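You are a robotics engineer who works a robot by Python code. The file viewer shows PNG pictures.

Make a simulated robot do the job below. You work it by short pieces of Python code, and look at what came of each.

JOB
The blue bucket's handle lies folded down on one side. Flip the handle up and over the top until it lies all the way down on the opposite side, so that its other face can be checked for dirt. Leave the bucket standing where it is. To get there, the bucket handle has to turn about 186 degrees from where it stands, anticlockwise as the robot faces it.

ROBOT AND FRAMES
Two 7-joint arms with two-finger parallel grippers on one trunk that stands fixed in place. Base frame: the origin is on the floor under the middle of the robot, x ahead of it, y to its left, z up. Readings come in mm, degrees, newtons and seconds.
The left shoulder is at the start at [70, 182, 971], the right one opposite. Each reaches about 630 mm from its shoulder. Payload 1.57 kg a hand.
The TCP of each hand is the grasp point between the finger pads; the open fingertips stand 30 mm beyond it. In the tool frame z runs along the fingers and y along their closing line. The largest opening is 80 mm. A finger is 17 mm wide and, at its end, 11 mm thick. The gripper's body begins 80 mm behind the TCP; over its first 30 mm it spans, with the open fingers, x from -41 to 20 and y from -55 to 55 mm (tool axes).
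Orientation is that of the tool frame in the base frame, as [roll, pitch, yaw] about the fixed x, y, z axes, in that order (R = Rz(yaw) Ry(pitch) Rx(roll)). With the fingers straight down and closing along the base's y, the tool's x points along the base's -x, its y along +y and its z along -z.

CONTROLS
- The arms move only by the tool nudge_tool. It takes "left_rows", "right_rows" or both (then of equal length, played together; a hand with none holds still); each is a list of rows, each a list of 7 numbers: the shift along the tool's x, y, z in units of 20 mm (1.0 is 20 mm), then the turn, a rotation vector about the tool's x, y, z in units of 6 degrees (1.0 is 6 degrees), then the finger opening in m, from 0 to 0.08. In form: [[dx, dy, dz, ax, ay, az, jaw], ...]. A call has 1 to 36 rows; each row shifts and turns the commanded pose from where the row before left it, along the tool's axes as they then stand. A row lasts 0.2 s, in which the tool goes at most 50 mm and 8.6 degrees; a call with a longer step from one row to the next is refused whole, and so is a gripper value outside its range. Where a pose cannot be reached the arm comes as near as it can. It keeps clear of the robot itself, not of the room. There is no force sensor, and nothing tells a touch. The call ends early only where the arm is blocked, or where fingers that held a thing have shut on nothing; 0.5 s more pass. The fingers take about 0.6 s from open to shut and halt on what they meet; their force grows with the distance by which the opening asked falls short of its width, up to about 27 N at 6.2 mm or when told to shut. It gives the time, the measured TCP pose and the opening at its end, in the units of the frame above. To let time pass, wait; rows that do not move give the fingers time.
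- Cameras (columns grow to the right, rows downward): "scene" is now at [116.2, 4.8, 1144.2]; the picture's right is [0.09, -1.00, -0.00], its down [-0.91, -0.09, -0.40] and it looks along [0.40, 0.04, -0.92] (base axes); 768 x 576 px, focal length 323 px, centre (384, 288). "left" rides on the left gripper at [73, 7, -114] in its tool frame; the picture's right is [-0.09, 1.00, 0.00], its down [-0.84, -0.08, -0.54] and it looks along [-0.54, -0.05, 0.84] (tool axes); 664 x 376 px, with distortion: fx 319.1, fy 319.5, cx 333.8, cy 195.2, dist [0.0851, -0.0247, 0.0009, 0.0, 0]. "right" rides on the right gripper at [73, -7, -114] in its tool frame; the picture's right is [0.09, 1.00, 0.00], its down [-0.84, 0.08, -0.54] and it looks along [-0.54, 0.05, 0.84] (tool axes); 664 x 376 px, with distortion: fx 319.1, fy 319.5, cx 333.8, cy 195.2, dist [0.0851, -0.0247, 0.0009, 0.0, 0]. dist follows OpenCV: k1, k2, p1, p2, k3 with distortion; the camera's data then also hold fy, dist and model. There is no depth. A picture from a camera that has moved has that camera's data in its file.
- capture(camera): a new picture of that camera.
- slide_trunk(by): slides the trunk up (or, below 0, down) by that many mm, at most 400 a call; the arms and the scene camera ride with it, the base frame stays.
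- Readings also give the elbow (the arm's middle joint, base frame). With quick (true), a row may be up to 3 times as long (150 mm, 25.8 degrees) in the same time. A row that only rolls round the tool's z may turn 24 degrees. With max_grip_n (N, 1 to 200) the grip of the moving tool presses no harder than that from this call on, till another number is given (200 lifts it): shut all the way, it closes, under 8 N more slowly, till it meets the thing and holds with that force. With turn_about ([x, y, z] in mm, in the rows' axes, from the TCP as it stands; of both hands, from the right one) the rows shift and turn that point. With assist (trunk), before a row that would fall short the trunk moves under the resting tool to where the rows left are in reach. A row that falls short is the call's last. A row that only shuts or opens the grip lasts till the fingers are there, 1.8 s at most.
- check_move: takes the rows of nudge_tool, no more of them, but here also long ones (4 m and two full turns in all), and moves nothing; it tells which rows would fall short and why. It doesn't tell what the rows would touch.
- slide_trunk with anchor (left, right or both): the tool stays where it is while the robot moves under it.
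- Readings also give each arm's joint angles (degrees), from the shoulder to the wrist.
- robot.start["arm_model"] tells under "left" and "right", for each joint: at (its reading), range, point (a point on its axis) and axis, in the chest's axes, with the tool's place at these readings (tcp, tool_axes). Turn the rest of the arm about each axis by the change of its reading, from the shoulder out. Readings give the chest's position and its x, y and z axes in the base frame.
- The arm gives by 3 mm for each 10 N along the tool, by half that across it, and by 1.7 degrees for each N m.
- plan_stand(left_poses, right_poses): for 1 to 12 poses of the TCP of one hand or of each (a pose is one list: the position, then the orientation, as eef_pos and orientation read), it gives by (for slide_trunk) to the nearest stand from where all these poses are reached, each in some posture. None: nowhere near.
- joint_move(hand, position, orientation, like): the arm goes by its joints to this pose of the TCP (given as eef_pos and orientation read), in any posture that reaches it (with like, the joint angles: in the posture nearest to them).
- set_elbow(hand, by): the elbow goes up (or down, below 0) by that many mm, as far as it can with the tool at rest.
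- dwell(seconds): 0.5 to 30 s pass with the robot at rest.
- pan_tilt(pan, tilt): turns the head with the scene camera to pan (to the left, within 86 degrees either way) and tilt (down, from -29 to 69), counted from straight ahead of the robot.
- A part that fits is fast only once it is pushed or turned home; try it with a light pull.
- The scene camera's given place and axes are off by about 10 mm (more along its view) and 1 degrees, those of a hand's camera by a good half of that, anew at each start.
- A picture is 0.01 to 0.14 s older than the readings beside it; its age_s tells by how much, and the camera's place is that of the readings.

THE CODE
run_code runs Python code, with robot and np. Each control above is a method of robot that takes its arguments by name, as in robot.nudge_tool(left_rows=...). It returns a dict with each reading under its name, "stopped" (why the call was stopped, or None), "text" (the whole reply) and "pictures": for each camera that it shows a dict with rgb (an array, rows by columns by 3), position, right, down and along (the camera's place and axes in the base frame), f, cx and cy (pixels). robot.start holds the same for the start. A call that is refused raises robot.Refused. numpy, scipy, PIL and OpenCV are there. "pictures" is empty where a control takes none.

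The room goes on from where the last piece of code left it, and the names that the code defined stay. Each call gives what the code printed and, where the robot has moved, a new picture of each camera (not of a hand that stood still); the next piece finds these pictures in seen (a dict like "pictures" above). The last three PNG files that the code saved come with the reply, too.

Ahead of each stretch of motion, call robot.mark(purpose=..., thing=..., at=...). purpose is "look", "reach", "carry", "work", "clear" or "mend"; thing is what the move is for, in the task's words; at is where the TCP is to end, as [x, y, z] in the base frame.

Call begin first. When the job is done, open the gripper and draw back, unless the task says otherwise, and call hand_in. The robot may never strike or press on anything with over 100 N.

Request:
begin()

```text
The code runs in /workdir/runs/start0.
time_s: 0.0
left_eef_pos: [277.7, 26.3, 596.3]
left_orientation: [180.0, 0.0, 180.0]
left_width: 79.9
left_joint angles: [6.5, -8.5, -34.2, 99.4, -3.5, -109.5, 33.8]
left_elbow: [115.6, 138.0, 761.8]
right_eef_pos: [247.3, -216.5, 536.4]
right_orientation: [179.9, 0.1, -179.9]
right_width: 80.0
right_joint angles: [-1.6, 43.6, -34.6, 106.7, 34.1, -79.1, 37.1]
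right_elbow: [86.8, -323.3, 801.3]
trunk travel left (down, up): [-608.0, 332.0]
chest position: [1.6, -0.5, 971.3]
chest axes: [[1.0, 0.0002, -0.0014], [-0.0002, 1.0, 0.0012], [0.0014, -0.0012, 1.0]]
head pan, tilt: [5.4, 66.4]
at 0 s; pictures: scene, right, left
```

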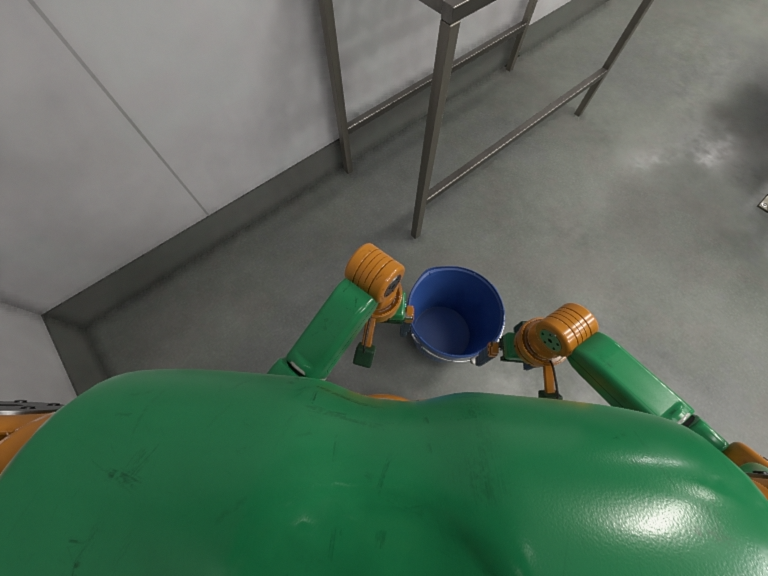

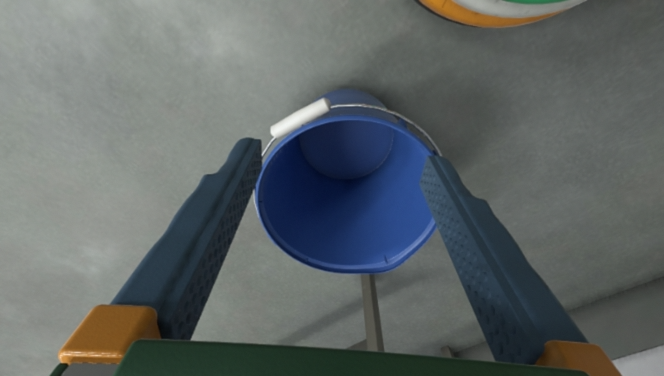

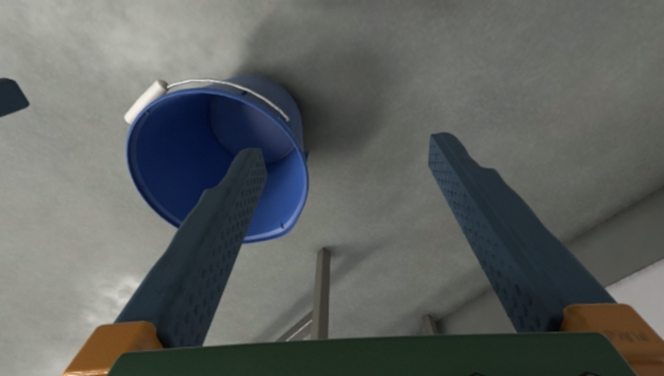

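```python
from PIL import Image
import cv2, json
S=robot.start
print(S.keys())
for k,v in S['pictures'].items():
    print(k,{a:(b if a!='rgb' else b.shape) for a,b in v.items()})
print(S['arm_model'])
def crop(p,box,s,name):
    im=Image.fromarray(p['rgb']).crop(box); im=im.resize((im.width*s,im.height*s),Image.BICUBIC); im.save(name)
crop(S['pictures']['scene'],(390,250,530,380),7,'a.png')
crop(S['pictures']['right'],(230,70,470,290),5,'b.png')
crop(S['pictures']['left'],(110,55,330,255),5,'c.png')
```

```text
dict_keys(['stopped', 'text', 'time_s', 'left_eef_pos', 'left_orientation', 'left_width', 'left_joint angles', 'left_elbow', 'right_eef_pos', 'right_orientation', 'right_width', 'right_joint angles', 'right_elbow', 'trunk travel left (down, up)', 'chest position', 'chest axes', 'head pan, tilt', 'pictures', 'arm_model'])
scene {'position': array([ 116.2,    4.8, 1144.2]), 'right': array([ 0.0943, -0.9955, -0.0013]), 'down': array([-0.9131, -0.0859, -0.3986]), 'along': array([ 0.3967,  0.0387, -0.9171]), 'f': 322.7, 'cx': 384.0, 'cy': 288.0, 'age_s': 0.033, 'rgb': (576, 768, 3)}
right {'position': array([ 175.4, -224.1,  649.9]), 'right': array([-9.370e-02,  9.956e-01,  8.000e-04]), 'down': array([0.8378, 0.0784, 0.5404]), 'along': array([ 0.5379,  0.0512, -0.8414]), 'f': 319.1, 'cx': 333.8, 'cy': 195.2, 'fy': 319.5, 'dist': array([ 0.0851, -0.0247,  0.0009,  0.    ,  0.    ]), 'model': 'radial', 'age_s': 0.025, 'rgb': (376, 664, 3)}
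left {'position': array([205.1,  32. , 711.5]), 'right': array([ 9.110e-02,  9.959e-01, -3.000e-04]), 'down': array([ 0.8375, -0.0766,  0.5409]), 'along': array([ 0.5387, -0.0495, -0.841 ]), 'f': 319.1, 'cx': 333.8, 'cy': 195.2, 'fy': 319.5, 'dist': array([ 0.0851, -0.0247,  0.0009,  0.    ,  0.    ]), 'model': 'radial', 'age_s': 0.025, 'rgb': (376, 664, 3)}
{'left': {'at': [6.51, -8.47, -34.16, 99.37, -3.5, -109.47, 33.78], 'range': [[-66.0, 170.0], [-23.0, 147.0], [-147.0, 147.0], [2.0, 144.0], [-164.0, 164.0], [-115.0, 115.0], [-172.0, 172.0]], 'point': [[68.7, 130.9, -0.3], [68.7, 183.2, -0.3], [76.1, 173.4, -64.7], [111.7, 138.3, -210.9], [167.7, 99.2, -210.3], [275.0, 27.5, -164.4], [275.1, 27.4, -219.4]], 'axis': [[0.0, -1.0, 0.0012], [0.9934, 0.0001, 0.1148], [-0.1135, 0.1484, 0.9824], [-0.5718, -0.8184, 0.0575], [-0.7832, 0.5237, -0.3352], [-0.5559, -0.8313, 0.0001], [-0.0016, 0.0012, 1.0]], 'slides': [False, False, False, False, False, False, False], 'tcp': [275.4, 27.2, -374.4], 'tool_axes': [[-1.0, -0.0002, -0.0016], [-0.0002, 1.0, -0.0012], [0.0016, -0.0012, -1.0]]}, 'right': {'at': [-1.6, 43.61, -34.64, 106.7, 34.11, -79.07, 37.08], 'range': [[-66.0, 170.0], [-23.0, 147.0], [-147.0, 147.0], [2.0, 144.0], [-164.0, 164.0], [-115.0, 115.0], [-172.0, 172.0]], 'point': [[68.7, -128.7, 0.0], [68.7, -180.9, 0.1], [67.4, -226.1, -47.3], [82.7, -322.5, -167.1], [138.0, -296.5, -197.4], [245.4, -215.3, -223.4], [245.5, -215.4, -278.4]], 'axis': [[0.0, -1.0, 0.0012], [-0.9996, 0.0, 0.0265], [-0.0192, -0.6905, -0.723], [0.5833, -0.5951, 0.5528], [0.7833, 0.5922, -0.189], [0.6035, -0.7974, 0.0027], [0.002, -0.0018, -1.0]], 'slides': [False, False, False, False, False, False, False], 'tcp': [245.8, -215.7, -433.4], 'tool_axes': [[-1.0, -0.0007, -0.002], [-0.0007, 1.0, -0.0018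], [0.002, -0.0018, -1.0]]}}
at 0 s; pictures: a.png, b.png, c.png
```

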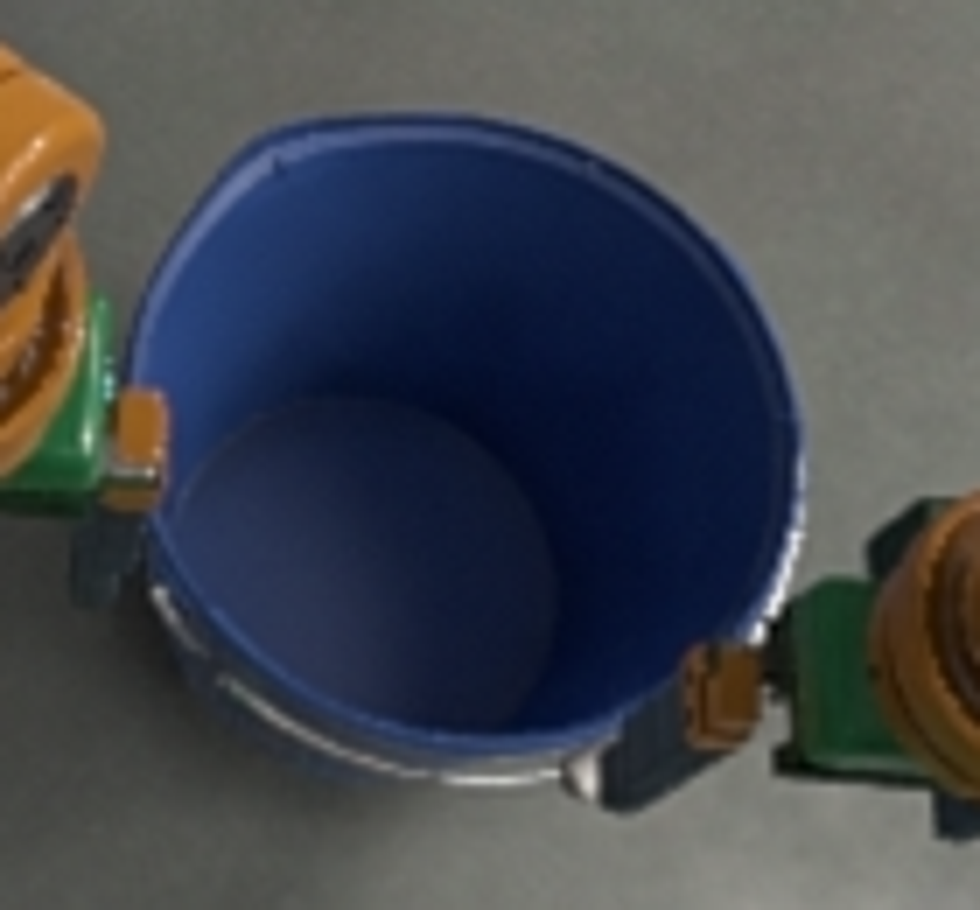

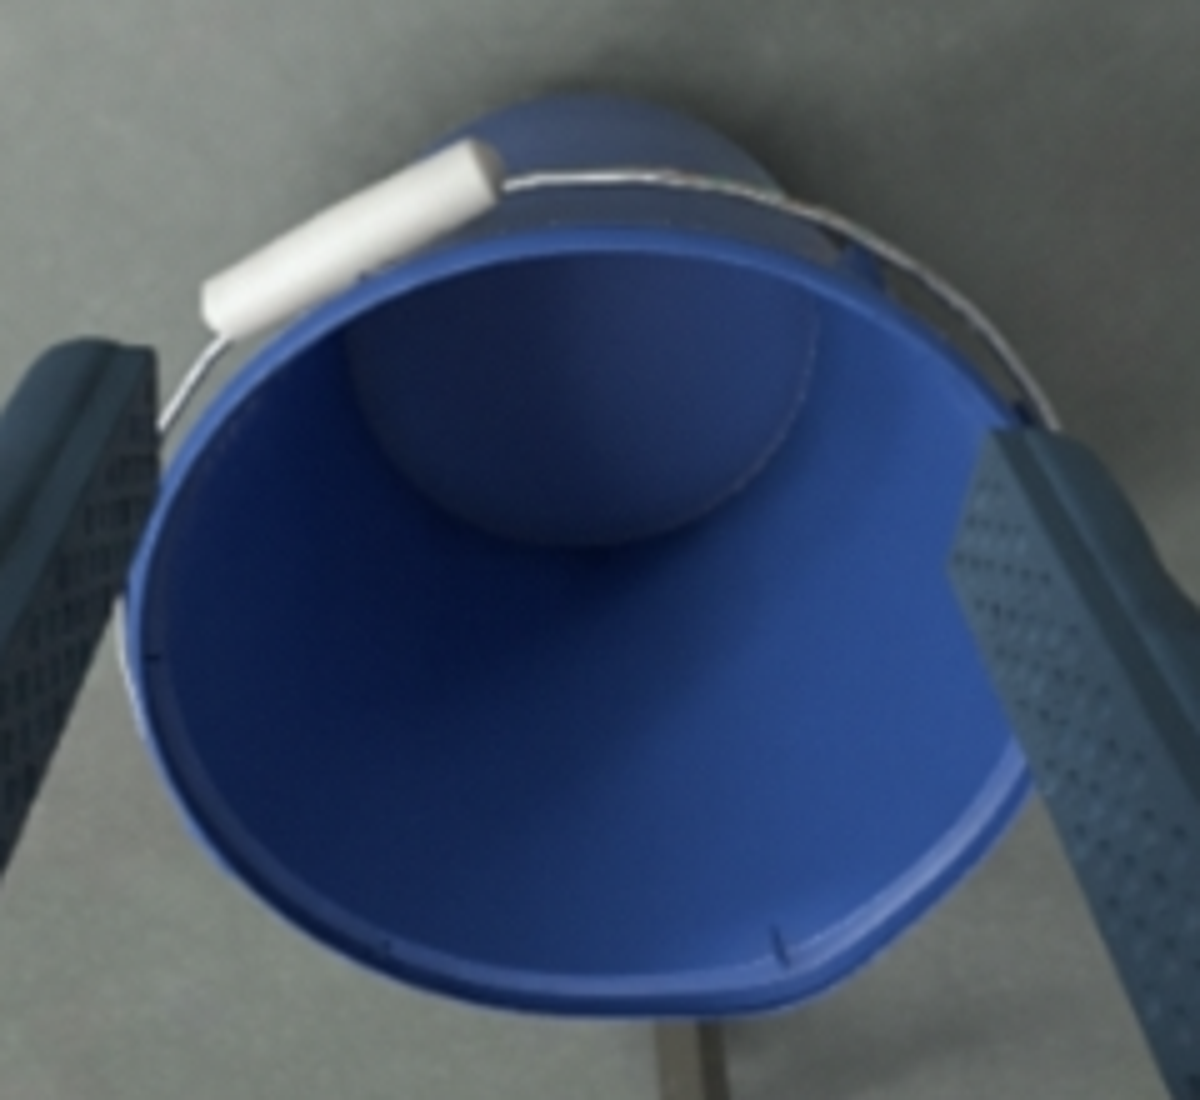

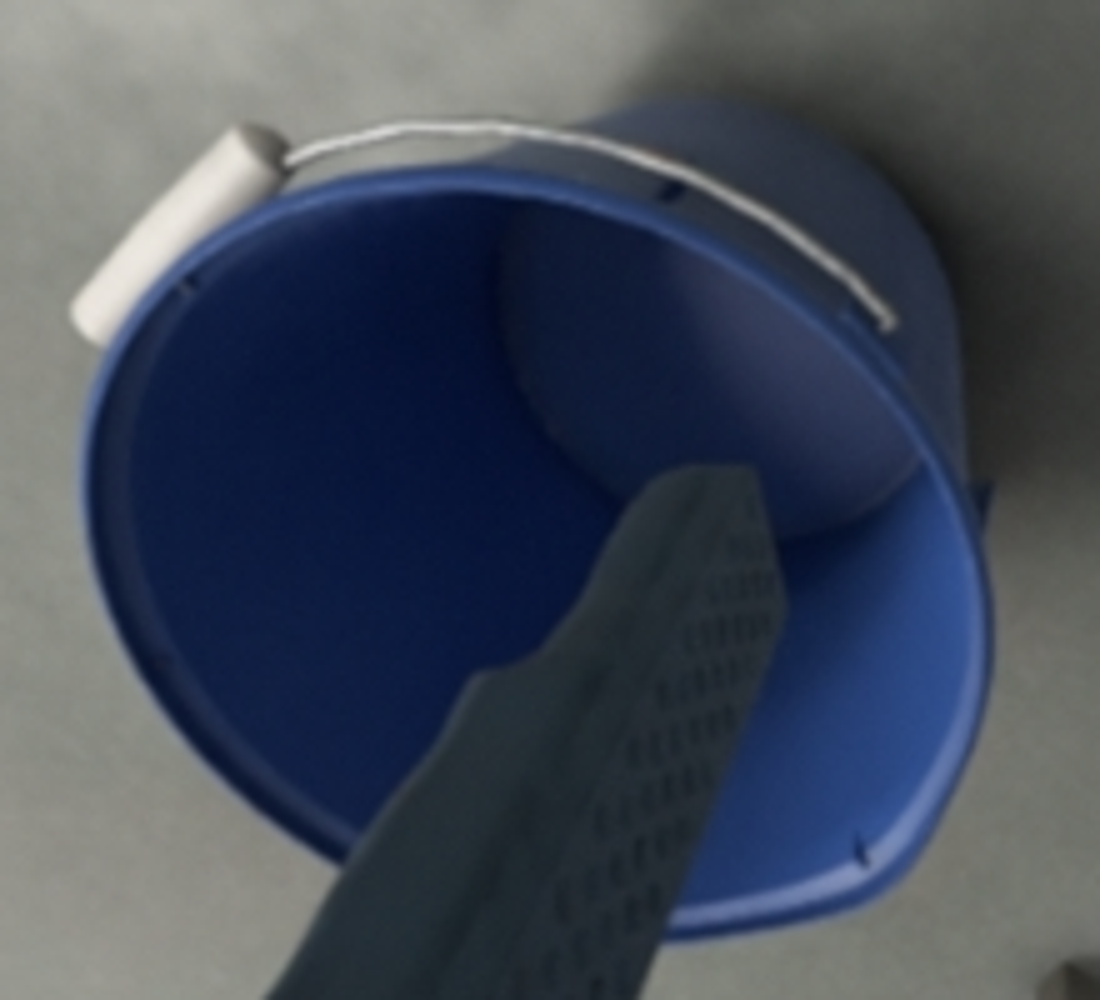

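```python
from scipy.optimize import least_squares
from scipy.spatial.transform import Rotation as Rot
np.set_printoptions(precision=2,suppress=True,linewidth=150)
def KD(p):
    K=np.array([[p['f'],0,p['cx']],[0,p.get('fy',p['f']),p['cy']],[0,0,1.]])
    return K,np.array(p.get('dist',np.zeros(5)),float)
def ray(p,uv):
    K,D=KD(p)
    n=cv2.undistortPoints(np.array([[uv]],float),K,D)[0,0]
    d=p['right']*n[0]+p['down']*n[1]+p['along']
    return np.array(p['position'],float),d/np.linalg.norm(d)
def proj(p,X):
    X=np.atleast_2d(X).astype(float)
    K,D=KD(p)
    M=np.array([p['right'],p['down'],p['along']])
    c=(X-p['position'])@M.T
    return cv2.projectPoints(c,np.zeros(3),np.zeros(3),K,D)[0][:,0]
def tri(obs):
    A=np.zeros((3,3));b=np.zeros(3)
    for p,uv in obs:
        o,d=ray(p,uv);M=np.eye(3)-np.outer(d,d);A+=M;b+=M@o
    X=np.linalg.solve(A,b)
    return X,[proj(p,X)[0]-uv for p,uv in obs]
def onz(p,uv,z):
    o,d=ray(p,uv);return o+d*(z-o[2])/d[2]
P=S['pictures'];ps,pr,pl=P['scene'],P['right'],P['left']
fa=lambda x,y:(390+(x+.5)/7-.5,250+(y+.5)/7-.5)
fb=lambda x,y:(230+(x+.5)/5-.5,70+(y+.5)/5-.5)
fc=lambda x,y:(110+(x+.5)/5-.5,55+(y+.5)/5-.5)
print('grip end A',tri([(pr,fb(497,182)),(pl,fc(280,163))]))
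print('grip end A c',tri([(pr,fb(488,172)),(pl,fc(265,152)),(ps,fa(578,778))]))
print('grip end B',tri([(pr,fb(215,313)),(pl,fc(90,322))]))
print('spout notch',tri([(pr,fb(782,950)),(pl,fc(862,853))]),tri([(pr,fb(782,950)),(pl,fc(862,853)),(ps,fa(278,167))]))
print('notch2',tri([(pr,fb(385,950)),(pl,fc(165,660)),(ps,fa(590,165))]))
rimR=[(600,228),(450,245),(330,298),(230,380),(160,500),(130,620),(150,750),(220,865),(330,950),(450,1000),(750,245),(880,298),(980,380)]
rimL=[(450,168),(330,180),(230,220),(130,310),(85,420),(85,520),(120,640),(200,755),(300,845),(600,190),(720,240),(830,315),(920,410),(975,520),(993,630)]
rimS=[(520,125),(640,175),(740,275),(795,400),(800,470),(600,742),(500,755),(400,742),(300,700),(210,620),(160,530)]
def res(q):
    r=[]
    for p,f,pts in((pr,fb,rimR),(pl,fc,rimL),(ps,fa,rimS)):
        for x in pts:
            X=onz(p,f(*x),q[2]);r.append((np.hypot(X[0]-q[0],X[1]-q[1])-q[3])*(0.3 if p is ps else 1))
    return r
s=least_squares(res,[400,-150,250,130]);print(s.x,s.fun)
for z in (230,240,250,260,270): print('pivot',onz(pl,fc(890,325),z))
```

```text
grip end A (array([ 305.16, -218.2 ,  234.37]), [array([-0.26,  0.89]), array([-0.08, -0.83])])
grip end A c (array([ 305.54, -221.72,  234.54]), [array([-1.17,  2.96]), array([0.5 , 1.86]), array([-0.52,  2.23])])
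grip end B (array([ 347.31, -291.72,  234.05]), [array([-0.05,  0.05]), array([-0.02, -0.01])])
spout notch (array([561.24, -96.85, 242.12]), [array([-0.23,  0.73]), array([ 0.12, -0.67])]) (array([568.51, -95.55, 235.83]), [array([-0.73,  1.25]), array([1.95, 0.26]), array([0.7 , 1.04])])
notch2 (array([ 448.86, -216.82,  374.8 ]), [array([11.47,  4.23]), array([18.79, 40.14]), array([ 8.62, 23.41])])
[ 447.3  -174.88  253.07  140.92] [ 0.01  1.72  1.5   0.85 -1.56 -1.09 -0.88 -0.68 -1.39 -0.5  -0.12 -0.27 -0.75 -0.13  0.4   0.49  0.68  0.39 -0.37  0.23  0.24  2.08 -0.13 -0.49
 -0.28  0.85  0.73  0.6   2.23  1.87  0.51 -0.49 -1.16 -1.76 -2.11 -1.98 -1.55 -1.32 -1.37]
pivot [368.48 -54.94 230.  ]
pivot [365.08 -53.13 240.  ]
pivot [361.69 -51.33 250.  ]
pivot [358.3  -49.52 260.  ]
pivot [354.9  -47.71 270.  ]
at 0 s; pictures: none, as the robot has not moved
```

```python
C=np.array([447.3,-174.9,242.]);yaw=np.radians(33.5);RH=149.
def frame():
    f=np.array([np.cos(yaw),np.sin(yaw),0]);a=np.array([-np.sin(yaw),np.cos(yaw),0]);return f,a
Z=np.array([0,0,1.])
def G(phi):
    f,a=frame();p=np.radians(phi);return C+RH*(-f*np.cos(p)+Z*np.sin(p))
def Rt(th,sg=1):
    f,a=frame();t=np.radians(th);z=f*np.cos(t)-Z*np.sin(t);x=sg*a;return np.array([x,np.cross(z,x),z]).T
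def pose(p,R): return list(map(float,p))+list(map(float,Rot.from_matrix(R).as_euler('xyz',degrees=True)))
for sg in (1,-1):
  for t0,t1 in((15,45),(25,50),(35,50),(30,55),(35,60),(45,45)):
    ps_=[]
    R=Rt(t0,sg);ps_.append(pose(G(-3)-R[:,2]*60,R))
    for ph in np.linspace(-3,172,8):
        R=Rt(t0+(t1-t0)*(ph+3)/175,sg);ps_.append(pose(G(ph)-R[:,2]*15,R))
    r=robot.plan_stand(right_poses=ps_);print(sg,t0,t1,r['text'])
for uv in((420,3),(450,20),(490,27),(540,20),(585,2)):
    print([onz(pr,uv,z) for z in(0,100,200)])
```

```text
1 15 45 by: -500.0
1 25 50 by: -500.0
1 35 50 by: -500.0
1 30 55 by: -500.0
1 35 60 by: None
1 45 45 by: -500.0
-1 15 45 by: -500.0
-1 25 50 by: -500.0
-1 35 50 by: -500.0
-1 30 55 by: -500.0
-1 35 60 by: None
-1 45 45 by: -500.0
[array([188.64, -74.38,   0.  ]), array([186.6 , -97.42, 100.  ]), array([ 184.57, -120.46,  200.  ])]
[array([208.96, -16.02,   0.  ]), array([203.8 , -48.04, 100.  ]), array([198.63, -80.05, 200.  ])]
[array([214.31,  56.75,   0.  ]), array([208.33,  13.54, 100.  ]), array([202.34, -29.68, 200.  ])]
[array([198.26, 137.54,   0.  ]), array([194.74,  81.9 , 100.  ]), array([191.23,  26.25, 200.  ])]
[array([168.14, 198.89,   0.  ]), array([169.26, 133.8 , 100.  ]), array([170.37,  68.72, 200.  ])]
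at 0 s; pictures: scene
```

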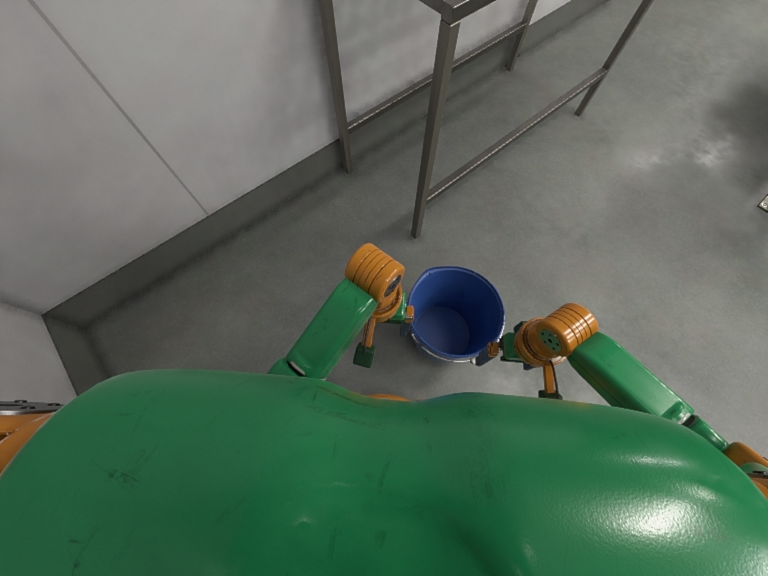

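```python
AM=S['arm_model']
def fk(h,q):
    m=AM[h];R=np.eye(3);t=np.zeros(3);pts=[]
    for i in range(7):
        ax=np.array(m['axis'][i]);ax=ax/np.linalg.norm(ax);p=np.array(m['point'][i])
        pts.append(R@p+t)
        Ri=Rot.from_rotvec(ax*np.radians(q[i]-m['at'][i])).as_matrix()
        t=t+R@(p-Ri@p);R=R@Ri
    return R@np.array(m['tcp'])+t,R@np.array(m['tool_axes']).T,np.array(pts)
def ik(h,p,R,q0,zs):
    ch=np.array([1.6,-.5,zs]);rg=np.array(AM[h]['range'])
    def r(q):
        a,b,_=fk(h,q);return np.r_[a+ch-p,200*Rot.from_matrix(b@R.T).as_rotvec(),0.02*(q-q0)]
    s=least_squares(r,np.clip(q0,rg[:,0]+1.1,rg[:,1]-1.1),bounds=(rg[:,0]+1,rg[:,1]-1))
    return s.x,np.linalg.norm(s.fun[:6]),fk(h,s.x)[2]+ch
for e in(2,10,20,30,40,60,144):
    q=np.array(AM['right']['at']);q[3]=e;pt=fk('right',q)[2];print(e,np.linalg.norm(pt[5]-pt[1]))
for zs in(571,500):
    q=np.array(AM['right']['at'])
    t0,t1=30,45
    R=Rt(t0);q,e,pt=ik('right',G(-3)-R[:,2]*60,R,q,zs);print(zs,'pre',q,round(e,1),pt[3],pt[5])
    for ph in np.linspace(-3,172,8):
        R=Rt(t0+(t1-t0)*(ph+3)/175);q,e,pt=ik('right',G(ph)-R[:,2]*15,R,q,zs);print(ph,q,round(e,1),pt[3],pt[5],robot.plan_stand(right_poses=[pose(G(ph)-R[:,2]*15,R)])['text'])
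```

```text
2 420.6910431509129
10 422.284535421472
20 421.3878793966256
30 417.2893005141714
40 410.02014378664154
60 386.2163958717868
144 173.1616489152941
571 pre [-14.62  94.35 -61.39 104.35  61.15  42.97  87.99] 0.0 [  79.92 -400.68  565.65] [ 128.27 -386.07  369.23]
-3.0 [ -7.52  84.02 -58.09 100.44  56.36  30.72  90.51] 0.0 [  76.66 -396.68  528.47] [ 160.75 -364.58  346.73] by: -400.0
22.0 [ -2.34 101.05 -58.84 118.21  70.2   26.01  85.8 ] 0.0 [  82.8  -399.41  593.87] [ 173.26 -356.32  417.54] by: -300.0
47.0 [  5.37 107.84 -49.11 127.88  80.94  10.5   86.6 ] 0.0 [  80.09 -394.44  623.27] [ 207.57 -333.62  477.74] by: -300.0
72.0 [ 17.68  91.69 -34.6  126.81  73.25 -22.23  99.44] 0.0 [  89.77 -400.08  570.99] [ 257.96 -300.26  517.33] by: -200.0
97.0 [ 39.68  65.73 -40.48 115.77  67.09 -48.47  98.87] 0.0 [ 149.3  -374.59  503.  ] [ 315.76 -261.98  530.19] by: -300.0
122.0 [ 49.46  47.47 -47.35  98.25  61.04 -53.83  95.27] 0.0 [ 201.73 -331.28  479.13] [ 370.94 -225.45  515.14] by: -400.0
147.0 [ 52.88  33.21 -52.08  76.91  58.89 -49.17  87.36] 0.0 [ 232.19 -286.32  466.3 ] [ 413.98 -196.96  476.21] by: -500.0
172.0 [ 53.22  20.7  -53.65  52.5   62.72 -40.45  73.16] 0.0 [ 247.13 -241.83  455.88] [ 437.68 -181.27  421.86] by: -500.0
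500 pre [  8.15 112.1  -79.31 119.83  59.05  41.02  94.27] 0.0 [  65.59 -391.99  562.02] [ 128.27 -386.07  369.23]
-3.0 [ 11.65 102.01 -74.23 117.89  63.64  29.47  90.11] 0.0 [  71.33 -399.49  525.38] [ 160.75 -364.58  346.73] by: -400.0
22.0 [ 11.53 118.05 -63.91 129.86  63.55  24.04 101.76] 0.0 [  62.86 -383.53  585.49] [ 173.25 -356.3   417.54] by: -300.0
47.0 [  5.12 129.75 -42.66 133.93  66.44  18.64 117.63] 0.0 [  75.11 -358.9   629.23] [ 207.55 -333.59  477.73] by: -300.0
72.0 [ -8.17 139.69 -18.83 128.67  72.93  15.82 130.78] 0.0 [ 114.06 -328.04  657.53] [ 257.95 -300.23  517.33] by: -200.0
97.0 [-23.65 146.     0.93 116.29  67.48  10.68 148.7 ] 0.0 [ 163.28 -303.05  657.45] [ 315.73 -261.96  530.17] by: -300.0
122.0 [-42.82 146.    19.68 103.12  45.21   1.77 171.  ] 8.6 [ 211.51 -297.14  622.04] [ 363.07 -227.68  506.55] by: -400.0
147.0 [-65.   146.    42.53  85.75 107.59 -13.77 100.23] 6.8 [ 248.95 -290.91  565.67] [ 407.43 -200.14  477.5 ] by: -500.0
172.0 [-65.   146.    35.15  90.98  79.78  -6.31 128.56] 57.5 [ 248.58 -292.78  563.5 ] [ 391.65 -207.14  448.04] by: -500.0
at 0 s; pictures: scene
```

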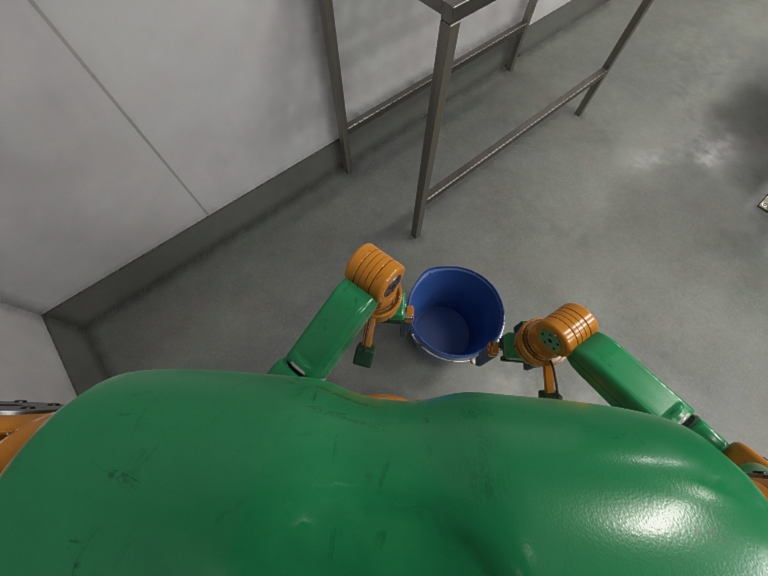

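```python
robot.mark(purpose="reach",thing="bucket handle",at=[310,-266,245])
r1=robot.slide_trunk(by=-250);print(r1['text'])
```

```text
time_s: 3.6
left_eef_pos: [276.8, 25.7, 345.9]
left_orientation: [180.0, 0.0, 180.0]
left_width: 79.9
left_joint angles: [6.6, -8.6, -34.2, 99.3, -3.5, -109.7, 33.8]
left_elbow: [110.0, 135.9, 511.0]
right_eef_pos: [246.9, -217.8, 286.2]
right_orientation: [179.8, 0.0, -179.9]
right_width: 80.0
right_joint angles: [-1.5, 43.7, -34.7, 106.6, 34.3, -79.0, 37.0]
right_elbow: [85.8, -324.4, 553.7]
trunk travel left (down, up): [-358.0, 582.0]
chest position: [0.9, -0.4, 720.2]
chest axes: [[1.0, 0.0, -0.0013], [0.0, 1.0, 0.0011], [0.0013, -0.0011, 1.0]]
head pan, tilt: [5.4, 66.4]
at 4 s; pictures: scene, right, left
```

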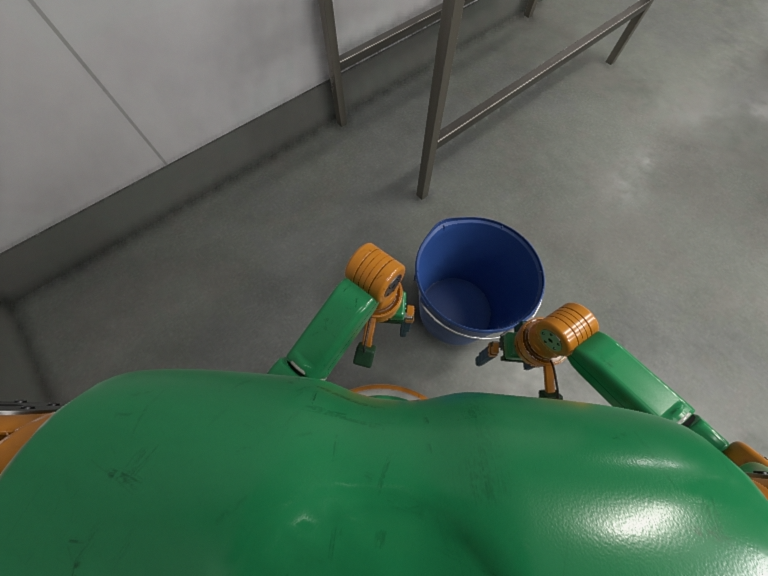

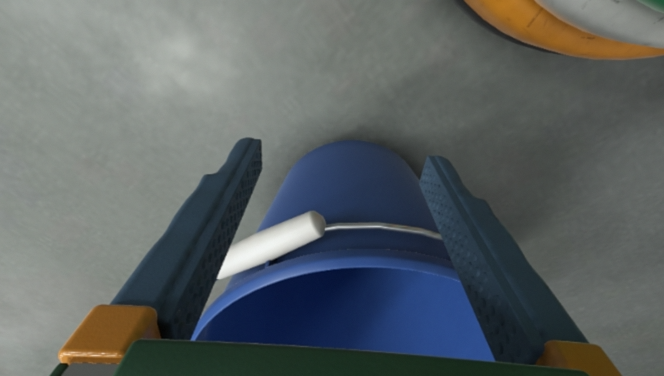

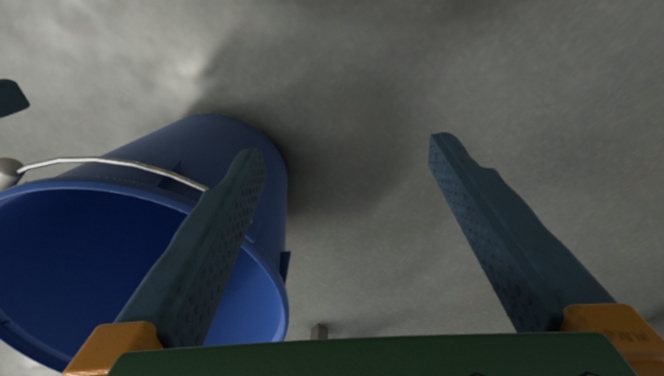

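```python
P1=dict(seen);ps1,pr1,pl1=P1['scene'],P1['right'],P1['left']
crop(ps1,(400,205,560,355),7,'a.png')
crop(pr1,(180,130,480,350),4,'b.png')
crop(pl1,(0,100,310,376),4,'c.png')
```

```text
at 4 s; pictures: a.png, b.png, c.png
```

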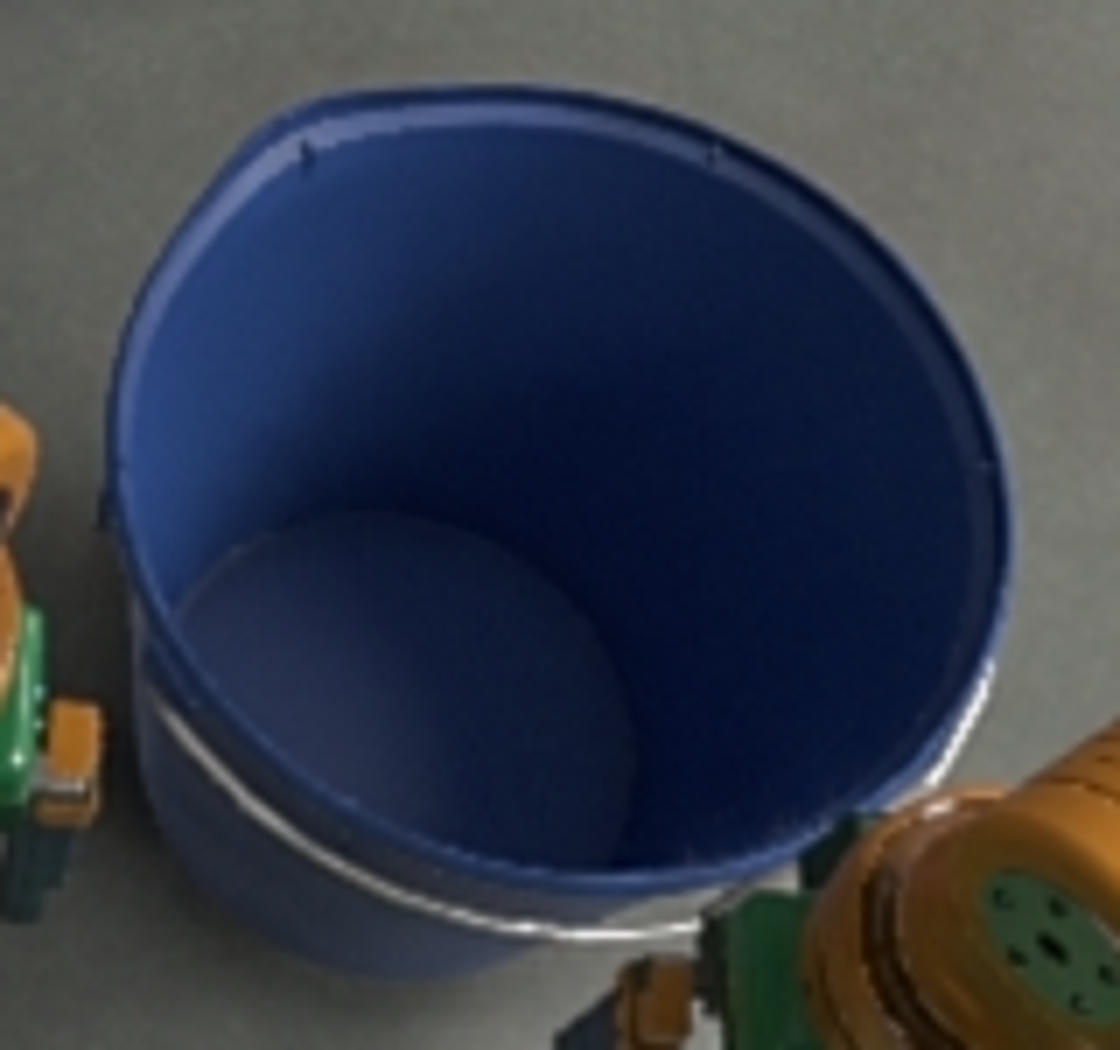

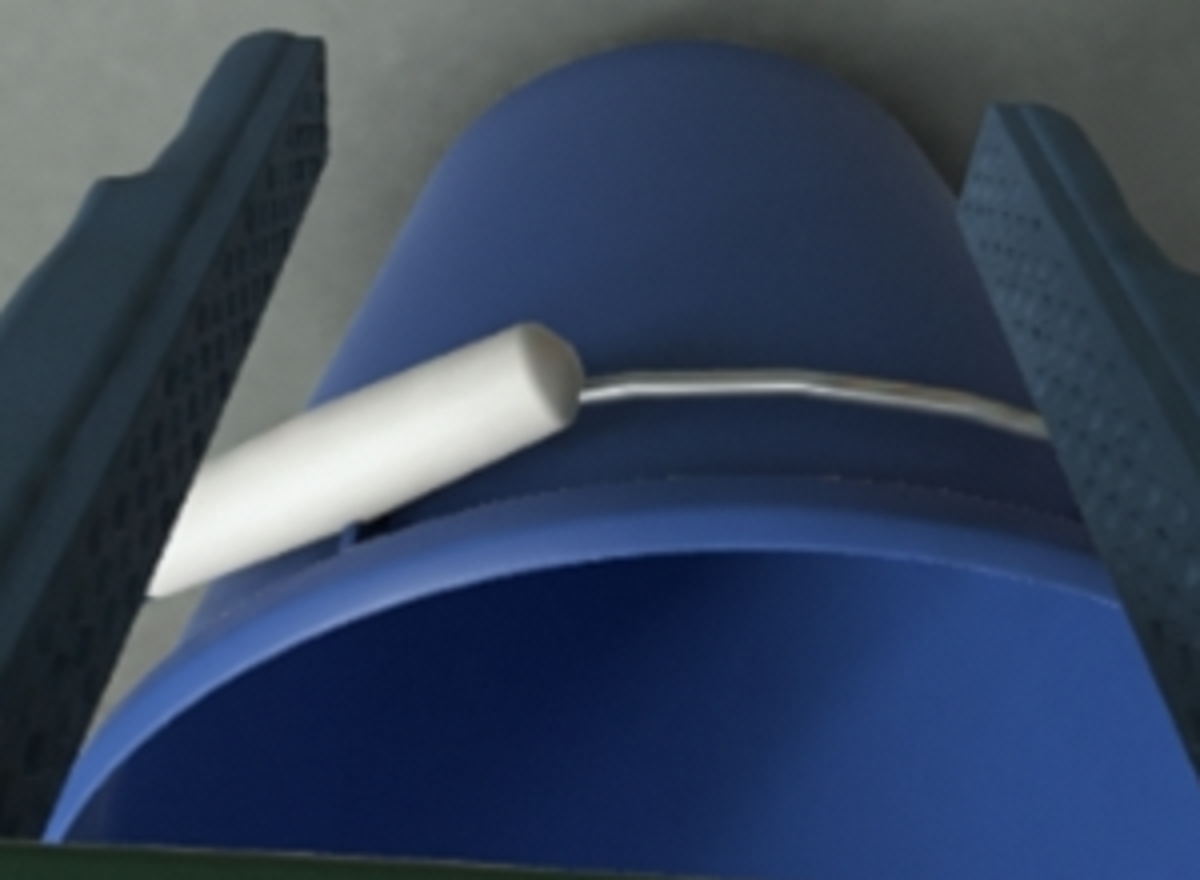

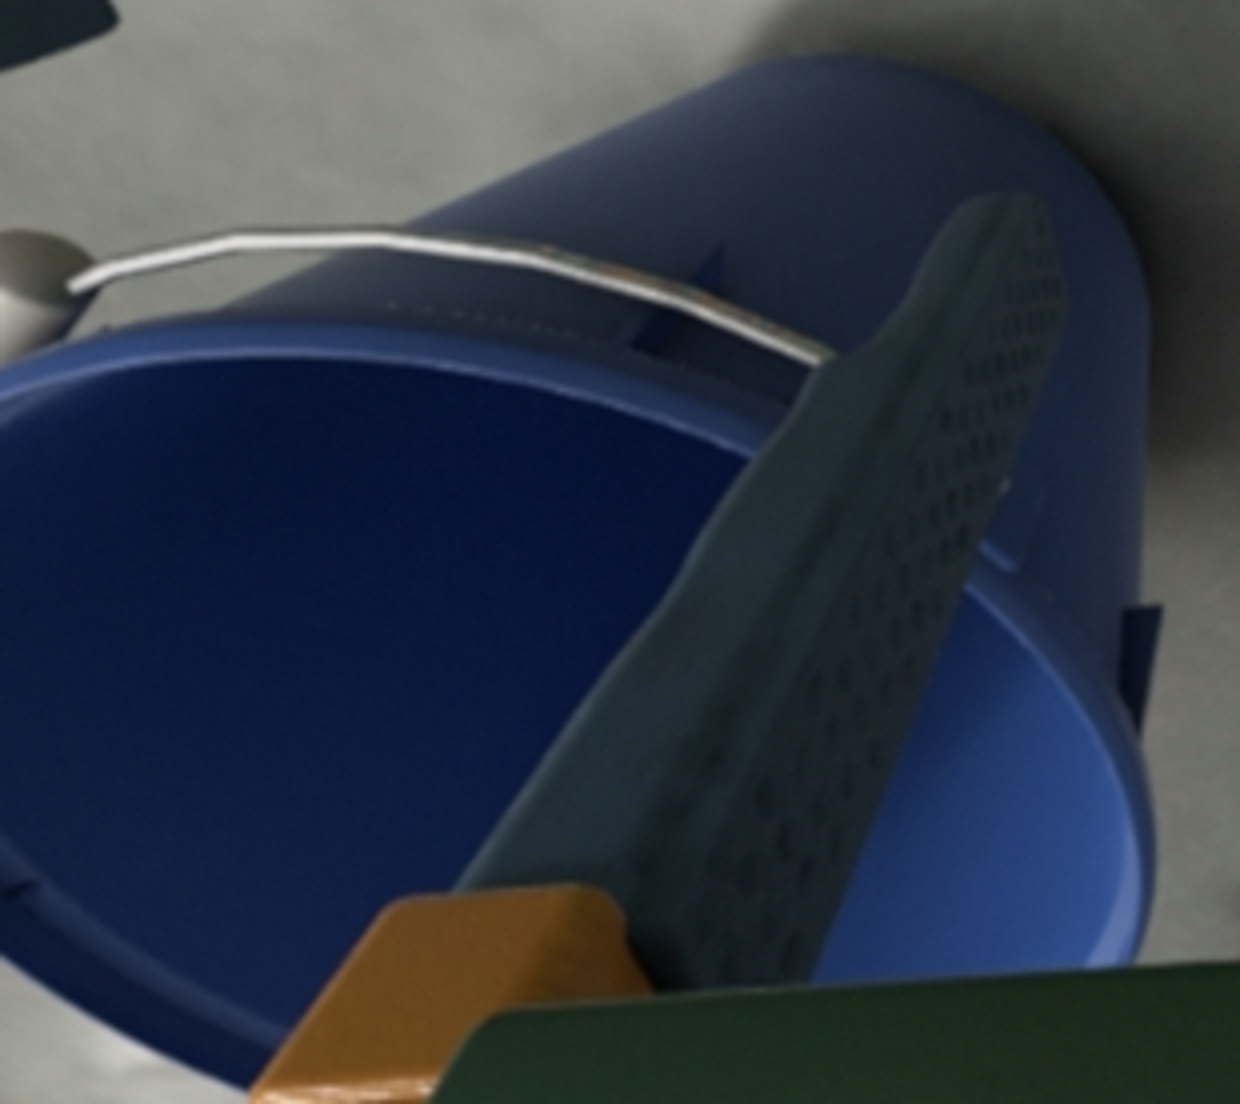

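```python
fa1=lambda x,y:(400+(x+.5)/7-.5,205+(y+.5)/7-.5)
fb1=lambda x,y:(180+(x+.5)/4-.5,130+(y+.5)/4-.5)
fc1=lambda x,y:(0+(x+.5)/4-.5,100+(y+.5)/4-.5)
def corr(p,d):
    M=np.array([p['right'],p['down'],p['along']]).T
    M2=M@Rot.from_rotvec(np.radians(d[3:])).as_matrix()
    q=dict(p);q['position']=p['position']+M@d[:3];q['right'],q['down'],q['along']=M2.T;return q
V={'s0':(ps,0,fa),'r0':(pr,1,fb),'l0':(pl,2,fc),'s1':(ps1,0,fa1),'r1':(pr1,1,fb1),'l1':(pl1,2,fc1)}
notch={0:{'r0':(782,950),'l0':(862,853),'s0':(278,167),'s1':(308,157)},
 -1:{'r0':(385,950),'s0':(590,165),'s1':(712,155)},
 -2:{'r0':(152,657),'l0':(165,660),'s1':(985,467),'l1':(20,888)},
 3:{'l0':(187,287)},1:{'s1':(125,465)}}
free={'A':{'r0':(500,184),'l0':(287,162),'r1':(578,393),'l1':(72,287)},
 'k1':{'r0':(660,176),'l0':(405,130),'r1':(800,380),'l1':(235,241)}}
inner={'r0':[(620,250),(450,275),(340,325),(780,278),(900,335)],'l0':[(450,192),(330,205),(600,217),(720,268),(830,345)],
 'r1':[(100,795),(200,700),(400,602),(600,558),(800,550),(1000,576),(1100,600)],'l1':[(100,375),(300,356),(500,380),(700,440),(1030,645)]}
outer={'r0':[(160,500),(130,620),(150,750),(220,865),(330,950),(450,1000)],'l0':[(85,420),(85,520),(120,640),(200,755),(300,845),(993,630)],
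 's0':[(640,175),(740,275),(795,400)],'s1':[(720,135),(850,225),(950,345),(1010,490),(110,420)],'l1':[(10,968),(130,1035),(230,1082),(1155,860)]}
bottom={'r1':[(690,40),(560,68),(800,60),(490,112),(880,110)],'l1':[(840,54),(950,75),(1060,135),(1130,230)],'r0':[(590,90),(660,103),(520,103)],'l0':[(700,100),(800,122),(890,185)],'s1':[(400,982),(300,955),(200,870)]}
wire={'r0':[(560,178),(660,176),(800,208),(900,260),(980,325),(1045,412),(215,347),(170,412),(122,640)],
 'l0':[(340,145),(405,130),(500,128),(600,146),(700,182),(800,240),(885,320)],'r1':[(620,386),(800,380),(960,402),(1030,423)],
 'l1':[(110,272),(235,241),(380,238),(540,258),(690,298),(810,352)],'s1':[(165,712),(240,795),(330,857),(440,912),(560,933),(680,928),(935,775),(990,670)]}
def toolR(r,h): return Rot.from_euler('xyz',r[h+'_orientation'],degrees=True).as_matrix()
def unpack(x):
    return x[:18].reshape(3,6),x[18:]
def curve_res(p,uvs,pts):
    c=proj(p,pts);out=[]
    for uv in uvs:
        i=np.argmin(((c-uv)**2).sum(1));i=min(max(i,1),len(c)-2)
        t=c[i+1]-c[i-1];t/=np.linalg.norm(t);d=np.array(uv)-c[i];out.append(t[0]*d[1]-t[1]*d[0])
    return out
ang=np.linspace(0,2*np.pi,720)
def circ(cx,cy,r,z): return np.c_[cx+r*np.cos(ang),cy+r*np.sin(ang),np.full(720,z)]
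def wirepts(cx,cy,yw,zp,ra,rr,phi):
    f=np.array([np.cos(yw),np.sin(yw),0]);a=np.array([-f[1],f[0],0]);u=-f*np.cos(np.radians(phi))+Z*np.sin(np.radians(phi))
    t=np.linspace(-0.1,np.pi+.1,400)
    return np.array([cx,cy,zp])+np.outer(ra*np.cos(t),a)+np.outer(rr*np.sin(t),u)
extra=[]
def BA(x):
    D,g=unpack(x);cx,cy,yw,rn,zn,ri,zi,ro,zo,rb,zp,ra,rr=g[:13];yw=np.radians(yw)
    cams={k:corr(v[0],D[v[1]]) for k,v in V.items()};r=[]
    r+=list(D[0]/[7,7,10,.6,.6,.6])+list(D[1]/[3.5,3.5,5,.35,.35,.35])+list(D[2]/[3.5,3.5,5,.35,.35,.35])
    w=2.
    for k,o in notch.items():
        X=[cx+rn*np.cos(yw+k*np.pi/3),cy+rn*np.sin(yw+k*np.pi/3),zn]
        for v,uv in o.items(): r+=list(1.2*(proj(cams[v],X)[0]-V[v][2](*uv)))
    for i,(k,o) in enumerate(free.items()):
        for v,uv in o.items(): r+=list(0.8*(proj(cams[v],g[13+3*i:16+3*i])[0]-V[v][2](*uv)))
    for d,pts in((inner,circ(cx,cy,ri,zi)),(outer,circ(cx,cy,ro,zo)),(bottom,circ(cx,cy,rb,2)),(wire,wirepts(cx,cy,yw,zp,ra,rr,-3))):
        for v,u in d.items(): r+=list(w*np.array(curve_res(cams[v],[V[v][2](*q) for q in u],pts)))
    r+=list(1.*(proj(cams['l0'],[cx-ra*np.sin(yw),cy+ra*np.cos(yw),zp])[0]-fc(890,323)))
    for e in extra: r+=list(e(cams,g))
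    return np.array(r)
x0=np.r_[np.zeros(18),447,-175,33.5,133,243,134,254,141,250,105,242,147,150,305,-218,234,300,-185,234]
sol=least_squares(BA,x0,loss='soft_l1',diff_step=None);D,g=unpack(sol.x)
print(D);print(dict(zip('cx cy yw rn zn ri zi ro zo rb zp ra rr'.split(),g.round(1))),g[13:]);print(np.sqrt((sol.fun**2).mean()));print(sol.fun)
cov=np.linalg.inv(sol.jac.T@sol.jac);print(np.sqrt(np.diag(cov)))
# fingertips
for nm,cam in(('raw',pr1),('cor',corr(pr1,D[1]))):
    R=toolR(r1,'right');T=np.array(r1['right_eef_pos'])
    for uv in((322,38),(328,155),(992,103),(958,210)):
        o,d=ray(cam,fb1(*uv));o=R.T@(o-T);d=R.T@d;print(nm,o+d*(30-o[2])/d[2])
```

```text
[[-0.48  1.51  0.6  -0.41  0.23  0.49]
 [ 1.94 -1.9  -1.89 -0.27 -0.12 -0.57]
 [-1.51  3.9   1.03  0.7  -0.18 -0.19]]
{'cx': np.float64(441.9), 'cy': np.float64(-173.9), 'yw': np.float64(34.6), 'rn': np.float64(135.1), 'zn': np.float64(252.4), 'ri': np.float64(134.0), 'zi': np.float64(265.3), 'ro': np.float64(138.5), 'zo': np.float64(261.7), 'rb': np.float64(103.5), 'zp': np.float64(246.1), 'ra': np.float64(145.1), 'rr': np.float64(145.4)} [ 303.03 -216.73  239.85  295.97 -181.44  241.11]
1.1191815239410299
[-0.07  0.22  0.06 -0.69  0.39  0.82  0.55 -0.54 -0.38 -0.78 -0.35 -1.62 -0.43  1.11  0.21  2.01 -0.51 -0.54 -0.08  1.65 -0.07  1.2   0.62 -0.02
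  0.16  0.08 -0.02 -0.4   0.18  0.54  0.08  0.68 -0.43  0.54  0.    0.7  -1.11  1.28  0.77  0.93  0.35 -1.44 -0.95  1.02  0.35  0.37  0.32 -0.09
 -0.3   0.13 -0.08 -0.35 -2.95 -0.25 -0.3  -0.48  0.3   0.49  0.31 -0.17  1.13  1.14  0.64 -0.06 -0.09 -0.74  0.09 -1.78 -2.02 -1.23 -1.14  0.39
  0.93  0.37 -0.3  -1.09  0.16  0.91  0.8  -0.68 -2.    1.57 -1.06 -0.17  0.31  0.58 -0.25  0.25  1.42 -0.31 -0.37 -1.26 -0.34  0.22  0.19 -0.52
 -0.22 -0.48 -2.33 -2.13  0.71  0.53  4.29  0.06 -0.42  0.43 -2.5  -3.62 -2.13 -4.03 -2.97  1.19  1.55  3.91  2.29  1.55  0.84 -0.29  0.36  1.19
  1.75  0.35 -0.61 -2.35 -0.19  0.68  0.49 -0.18  0.09  0.25  0.33  0.16  0.66 -0.74 -0.18 -0.45 -1.03 -0.95 -0.59 -1.81 -0.51  0.64  0.61 -0.97
 -0.59  0.75 -0.31  0.05  1.32  0.31  0.79  0.22 -0.97  0.41 -0.27  0.02  0.43  1.11  0.39 -0.41]
[4.03 4.09 4.27 0.24 0.26 0.47 3.02 3.2  3.42 0.15 0.22 0.35 2.9  3.29 3.36 0.09 0.21 0.29 3.76 3.14 0.39 0.87 3.4  0.82 3.21 0.52 3.27 1.21 3.23
 0.7  0.76 3.59 3.03 3.39 3.54 2.96 3.42]
raw [  7.43 -35.81  30.  ]
raw [ -8.44 -35.62  30.  ]
raw [ 6.41 46.43 30.  ]
raw [-8.99 45.93 30.  ]
cor [  8.72 -34.85  30.  ]
cor [ -7.32 -34.57  30.  ]
cor [ 8.54 47.81 30.  ]
cor [-6.97 47.45 30.  ]
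at 4 s; pictures: none, as the robot has not moved
```

```python
crop(pl,(230,120,470,200),5,'a.png')
crop(pr,(230,120,470,200),5,'b.png')
```

```text
at 4 s; pictures: a.png, b.png
```

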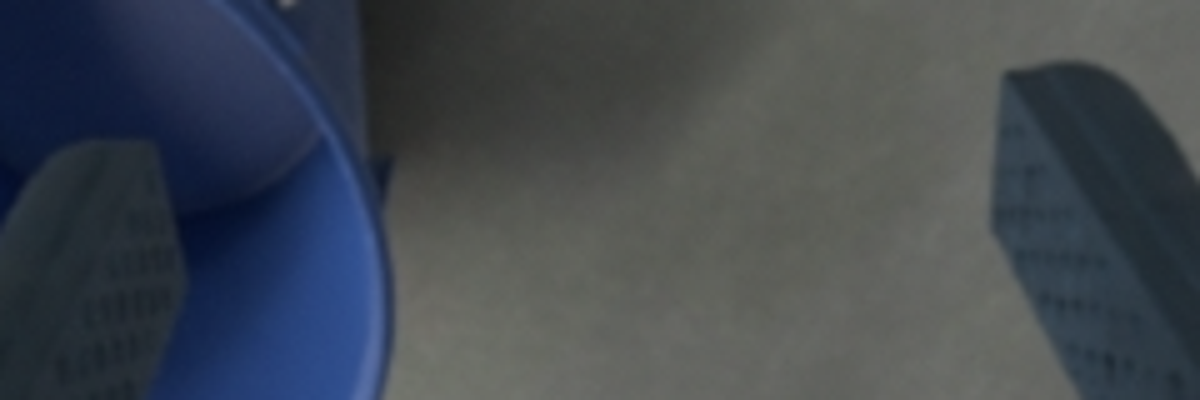

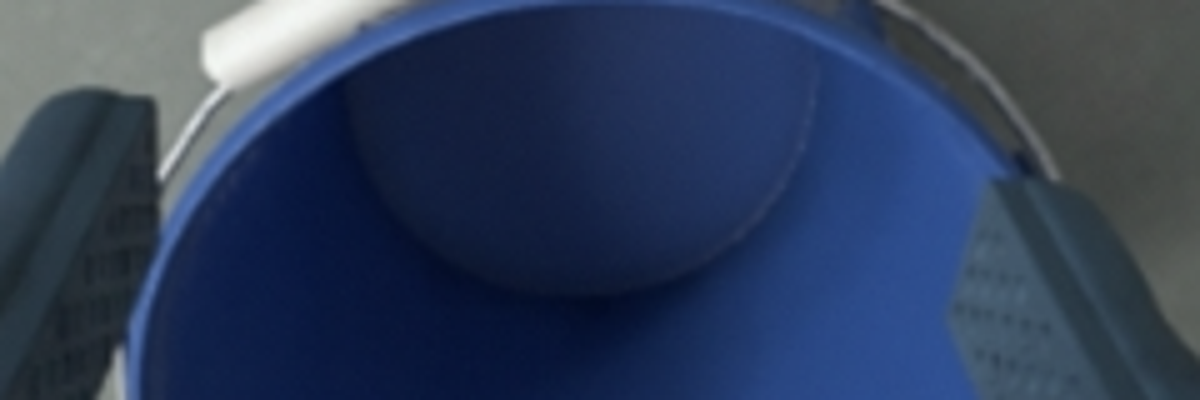

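```python
ft=lambda x,y:(230+(x+.5)/5-.5,120+(y+.5)/5-.5)
def tips(cams,g):
    r=[];hw,hy=g[19],g[20]
    for h,c,uvs in(('right','r1',[fb1(*q) for q in((322,38),(328,155),(992,103),(958,210))]),('left','l1',[ft(*q) for q in((155,142),(187,285),(1003,73),(992,228))])):
        R=toolR(r1,h);T=np.array(r1[h+'_eef_pos'])
        X=np.array([[hw,-hy,30],[-hw,-hy,30],[hw,hy,30],[-hw,hy,30]])@R.T+T
        r+=list(0.8*(proj(cams[c],X)-np.array(uvs)).ravel())
    return r+[(hy-40)/.5]
gripsil={'r0':[(260,250),(330,207),(430,157),(270,322),(380,265),(460,222)],'l0':[(100,272),(150,213),(210,150)],'r1':[(230,450),(350,395),(480,339),(200,580),(300,542),(420,495),(520,451)]}
def gripres(cams,g):
    cx,cy,yw=g[:3];yw=np.radians(yw);f=np.array([np.cos(yw),np.sin(yw),0]);a=np.array([-f[1],f[0],0])
    c=np.array([cx,cy,g[22]])-f*g[21];r=[]
    for v,u in gripsil.items():
        for q in u:
            o,d=ray(cams[v],V[v][2](*q));n=np.cross(d,a);n/=np.linalg.norm(n)
            r.append(2*(abs((c-o)@n)-g[23])*319/np.linalg.norm(c-o))
    r.append((g[22]-g[15]+0.2)/.5)
    return r
extra=[tips,gripres]
x0=np.r_[sol.x[:37],8,40,145,239,10]
sol=least_squares(BA,x0,loss='soft_l1');D,g=unpack(sol.x)
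print(D);print({k:float(v) for k,v in zip('cx cy yw rn zn ri zi ro zo rb zp ra rr'.split(),g.round(1))},g[13:]);print(np.sqrt((sol.fun**2).mean()));print(sol.fun[-34:])
cov=np.linalg.inv(sol.jac.T@sol.jac);print(np.sqrt(np.diag(cov)))
```

```text
[[ 2.3   0.84  3.19 -0.32  0.38  0.63]
 [-4.69 -2.62  1.62 -0.44 -0.   -0.75]
 [-4.87  4.41  5.55  0.63 -0.32 -0.23]]
{'cx': 445.5, 'cy': -179.0, 'yw': 34.4, 'rn': 135.4, 'zn': 249.4, 'ri': 134.5, 'zi': 261.3, 'ro': 138.9, 'zo': 258.5, 'rb': 104.6, 'zp': 241.9, 'ra': 145.5, 'rr': 145.9} [ 306.2  -222.42  236.01  299.19 -187.03  236.81    7.88   40.35  145.52  235.9     9.43]
1.0892285339759273
[ 0.07 -0.21 -0.47 -0.19 -0.22 -0.05  0.01  0.73  0.24  0.27  0.44  0.21 -0.14 -0.07 -0.26 -0.73  0.7  -0.56  0.94 -0.66 -1.38 -0.89 -0.97 -0.71
  0.07 -0.46  0.16  0.69 -0.25 -1.54  0.41  1.96  1.08  0.18]
[3.54 3.16 3.58 0.22 0.26 0.43 0.49 0.47 2.31 0.11 0.12 0.17 0.48 0.46 2.24 0.08 0.11 0.15 1.5  0.65 0.26 0.83 2.32 0.7  2.05 0.44 2.14 0.94 2.06
 0.63 0.65 1.34 0.77 2.11 1.29 0.78 2.21 0.28 0.55 0.69 2.11 0.18]
at 4 s; pictures: none, as the robot has not moved
```

```python
C=np.array([445.5,-179.,242.6]);yaw=np.radians(34.4);RH=145.5;RG=9.45
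def tcp(phi,th,w,gap,s):
    R=Rt(th);return G(phi)+R[:,1]*(w/2-RG-gap)+R[:,2]*(s-30),R
def rows_from(r,way):
    p=np.array(r['right_eef_pos'],float);R=toolR(r,'right');rows=[]
    for q,Q,w in way:
        rows.append([float(v) for v in np.r_[R.T@(q-p)/20,np.degrees(Rot.from_matrix(R.T@Q).as_rotvec())/6,w/1000]]);p,R=q,Q
    return rows
sm=lambda t:0.5*t+0.5*t*t*(3-2*t)
def line(p,R,w0,q,Q,w1,n):
    rv=Rot.from_matrix(R.T@Q).as_rotvec()
    return [(p+(q-p)*sm(t),R@Rot.from_rotvec(rv*sm(t)).as_matrix(),w0+(w1-w0)*t) for t in np.arange(1,n+1)/n]
q,Q=tcp(-2.8,45,54,4,8-40)
way=line(np.array(r1['right_eef_pos']),toolR(r1,'right'),80,q,Q,54,11)
rows=rows_from(r1,way);print(q,np.abs(rows).max(0))
c=robot.check_move(right_rows=rows);print(c['text'])
```

```text
[ 297.32 -280.46  288.91] [0.42 0.26 0.05 0.78 0.41 1.   0.08]
every row is in reach
at 4 s; pictures: scene
```

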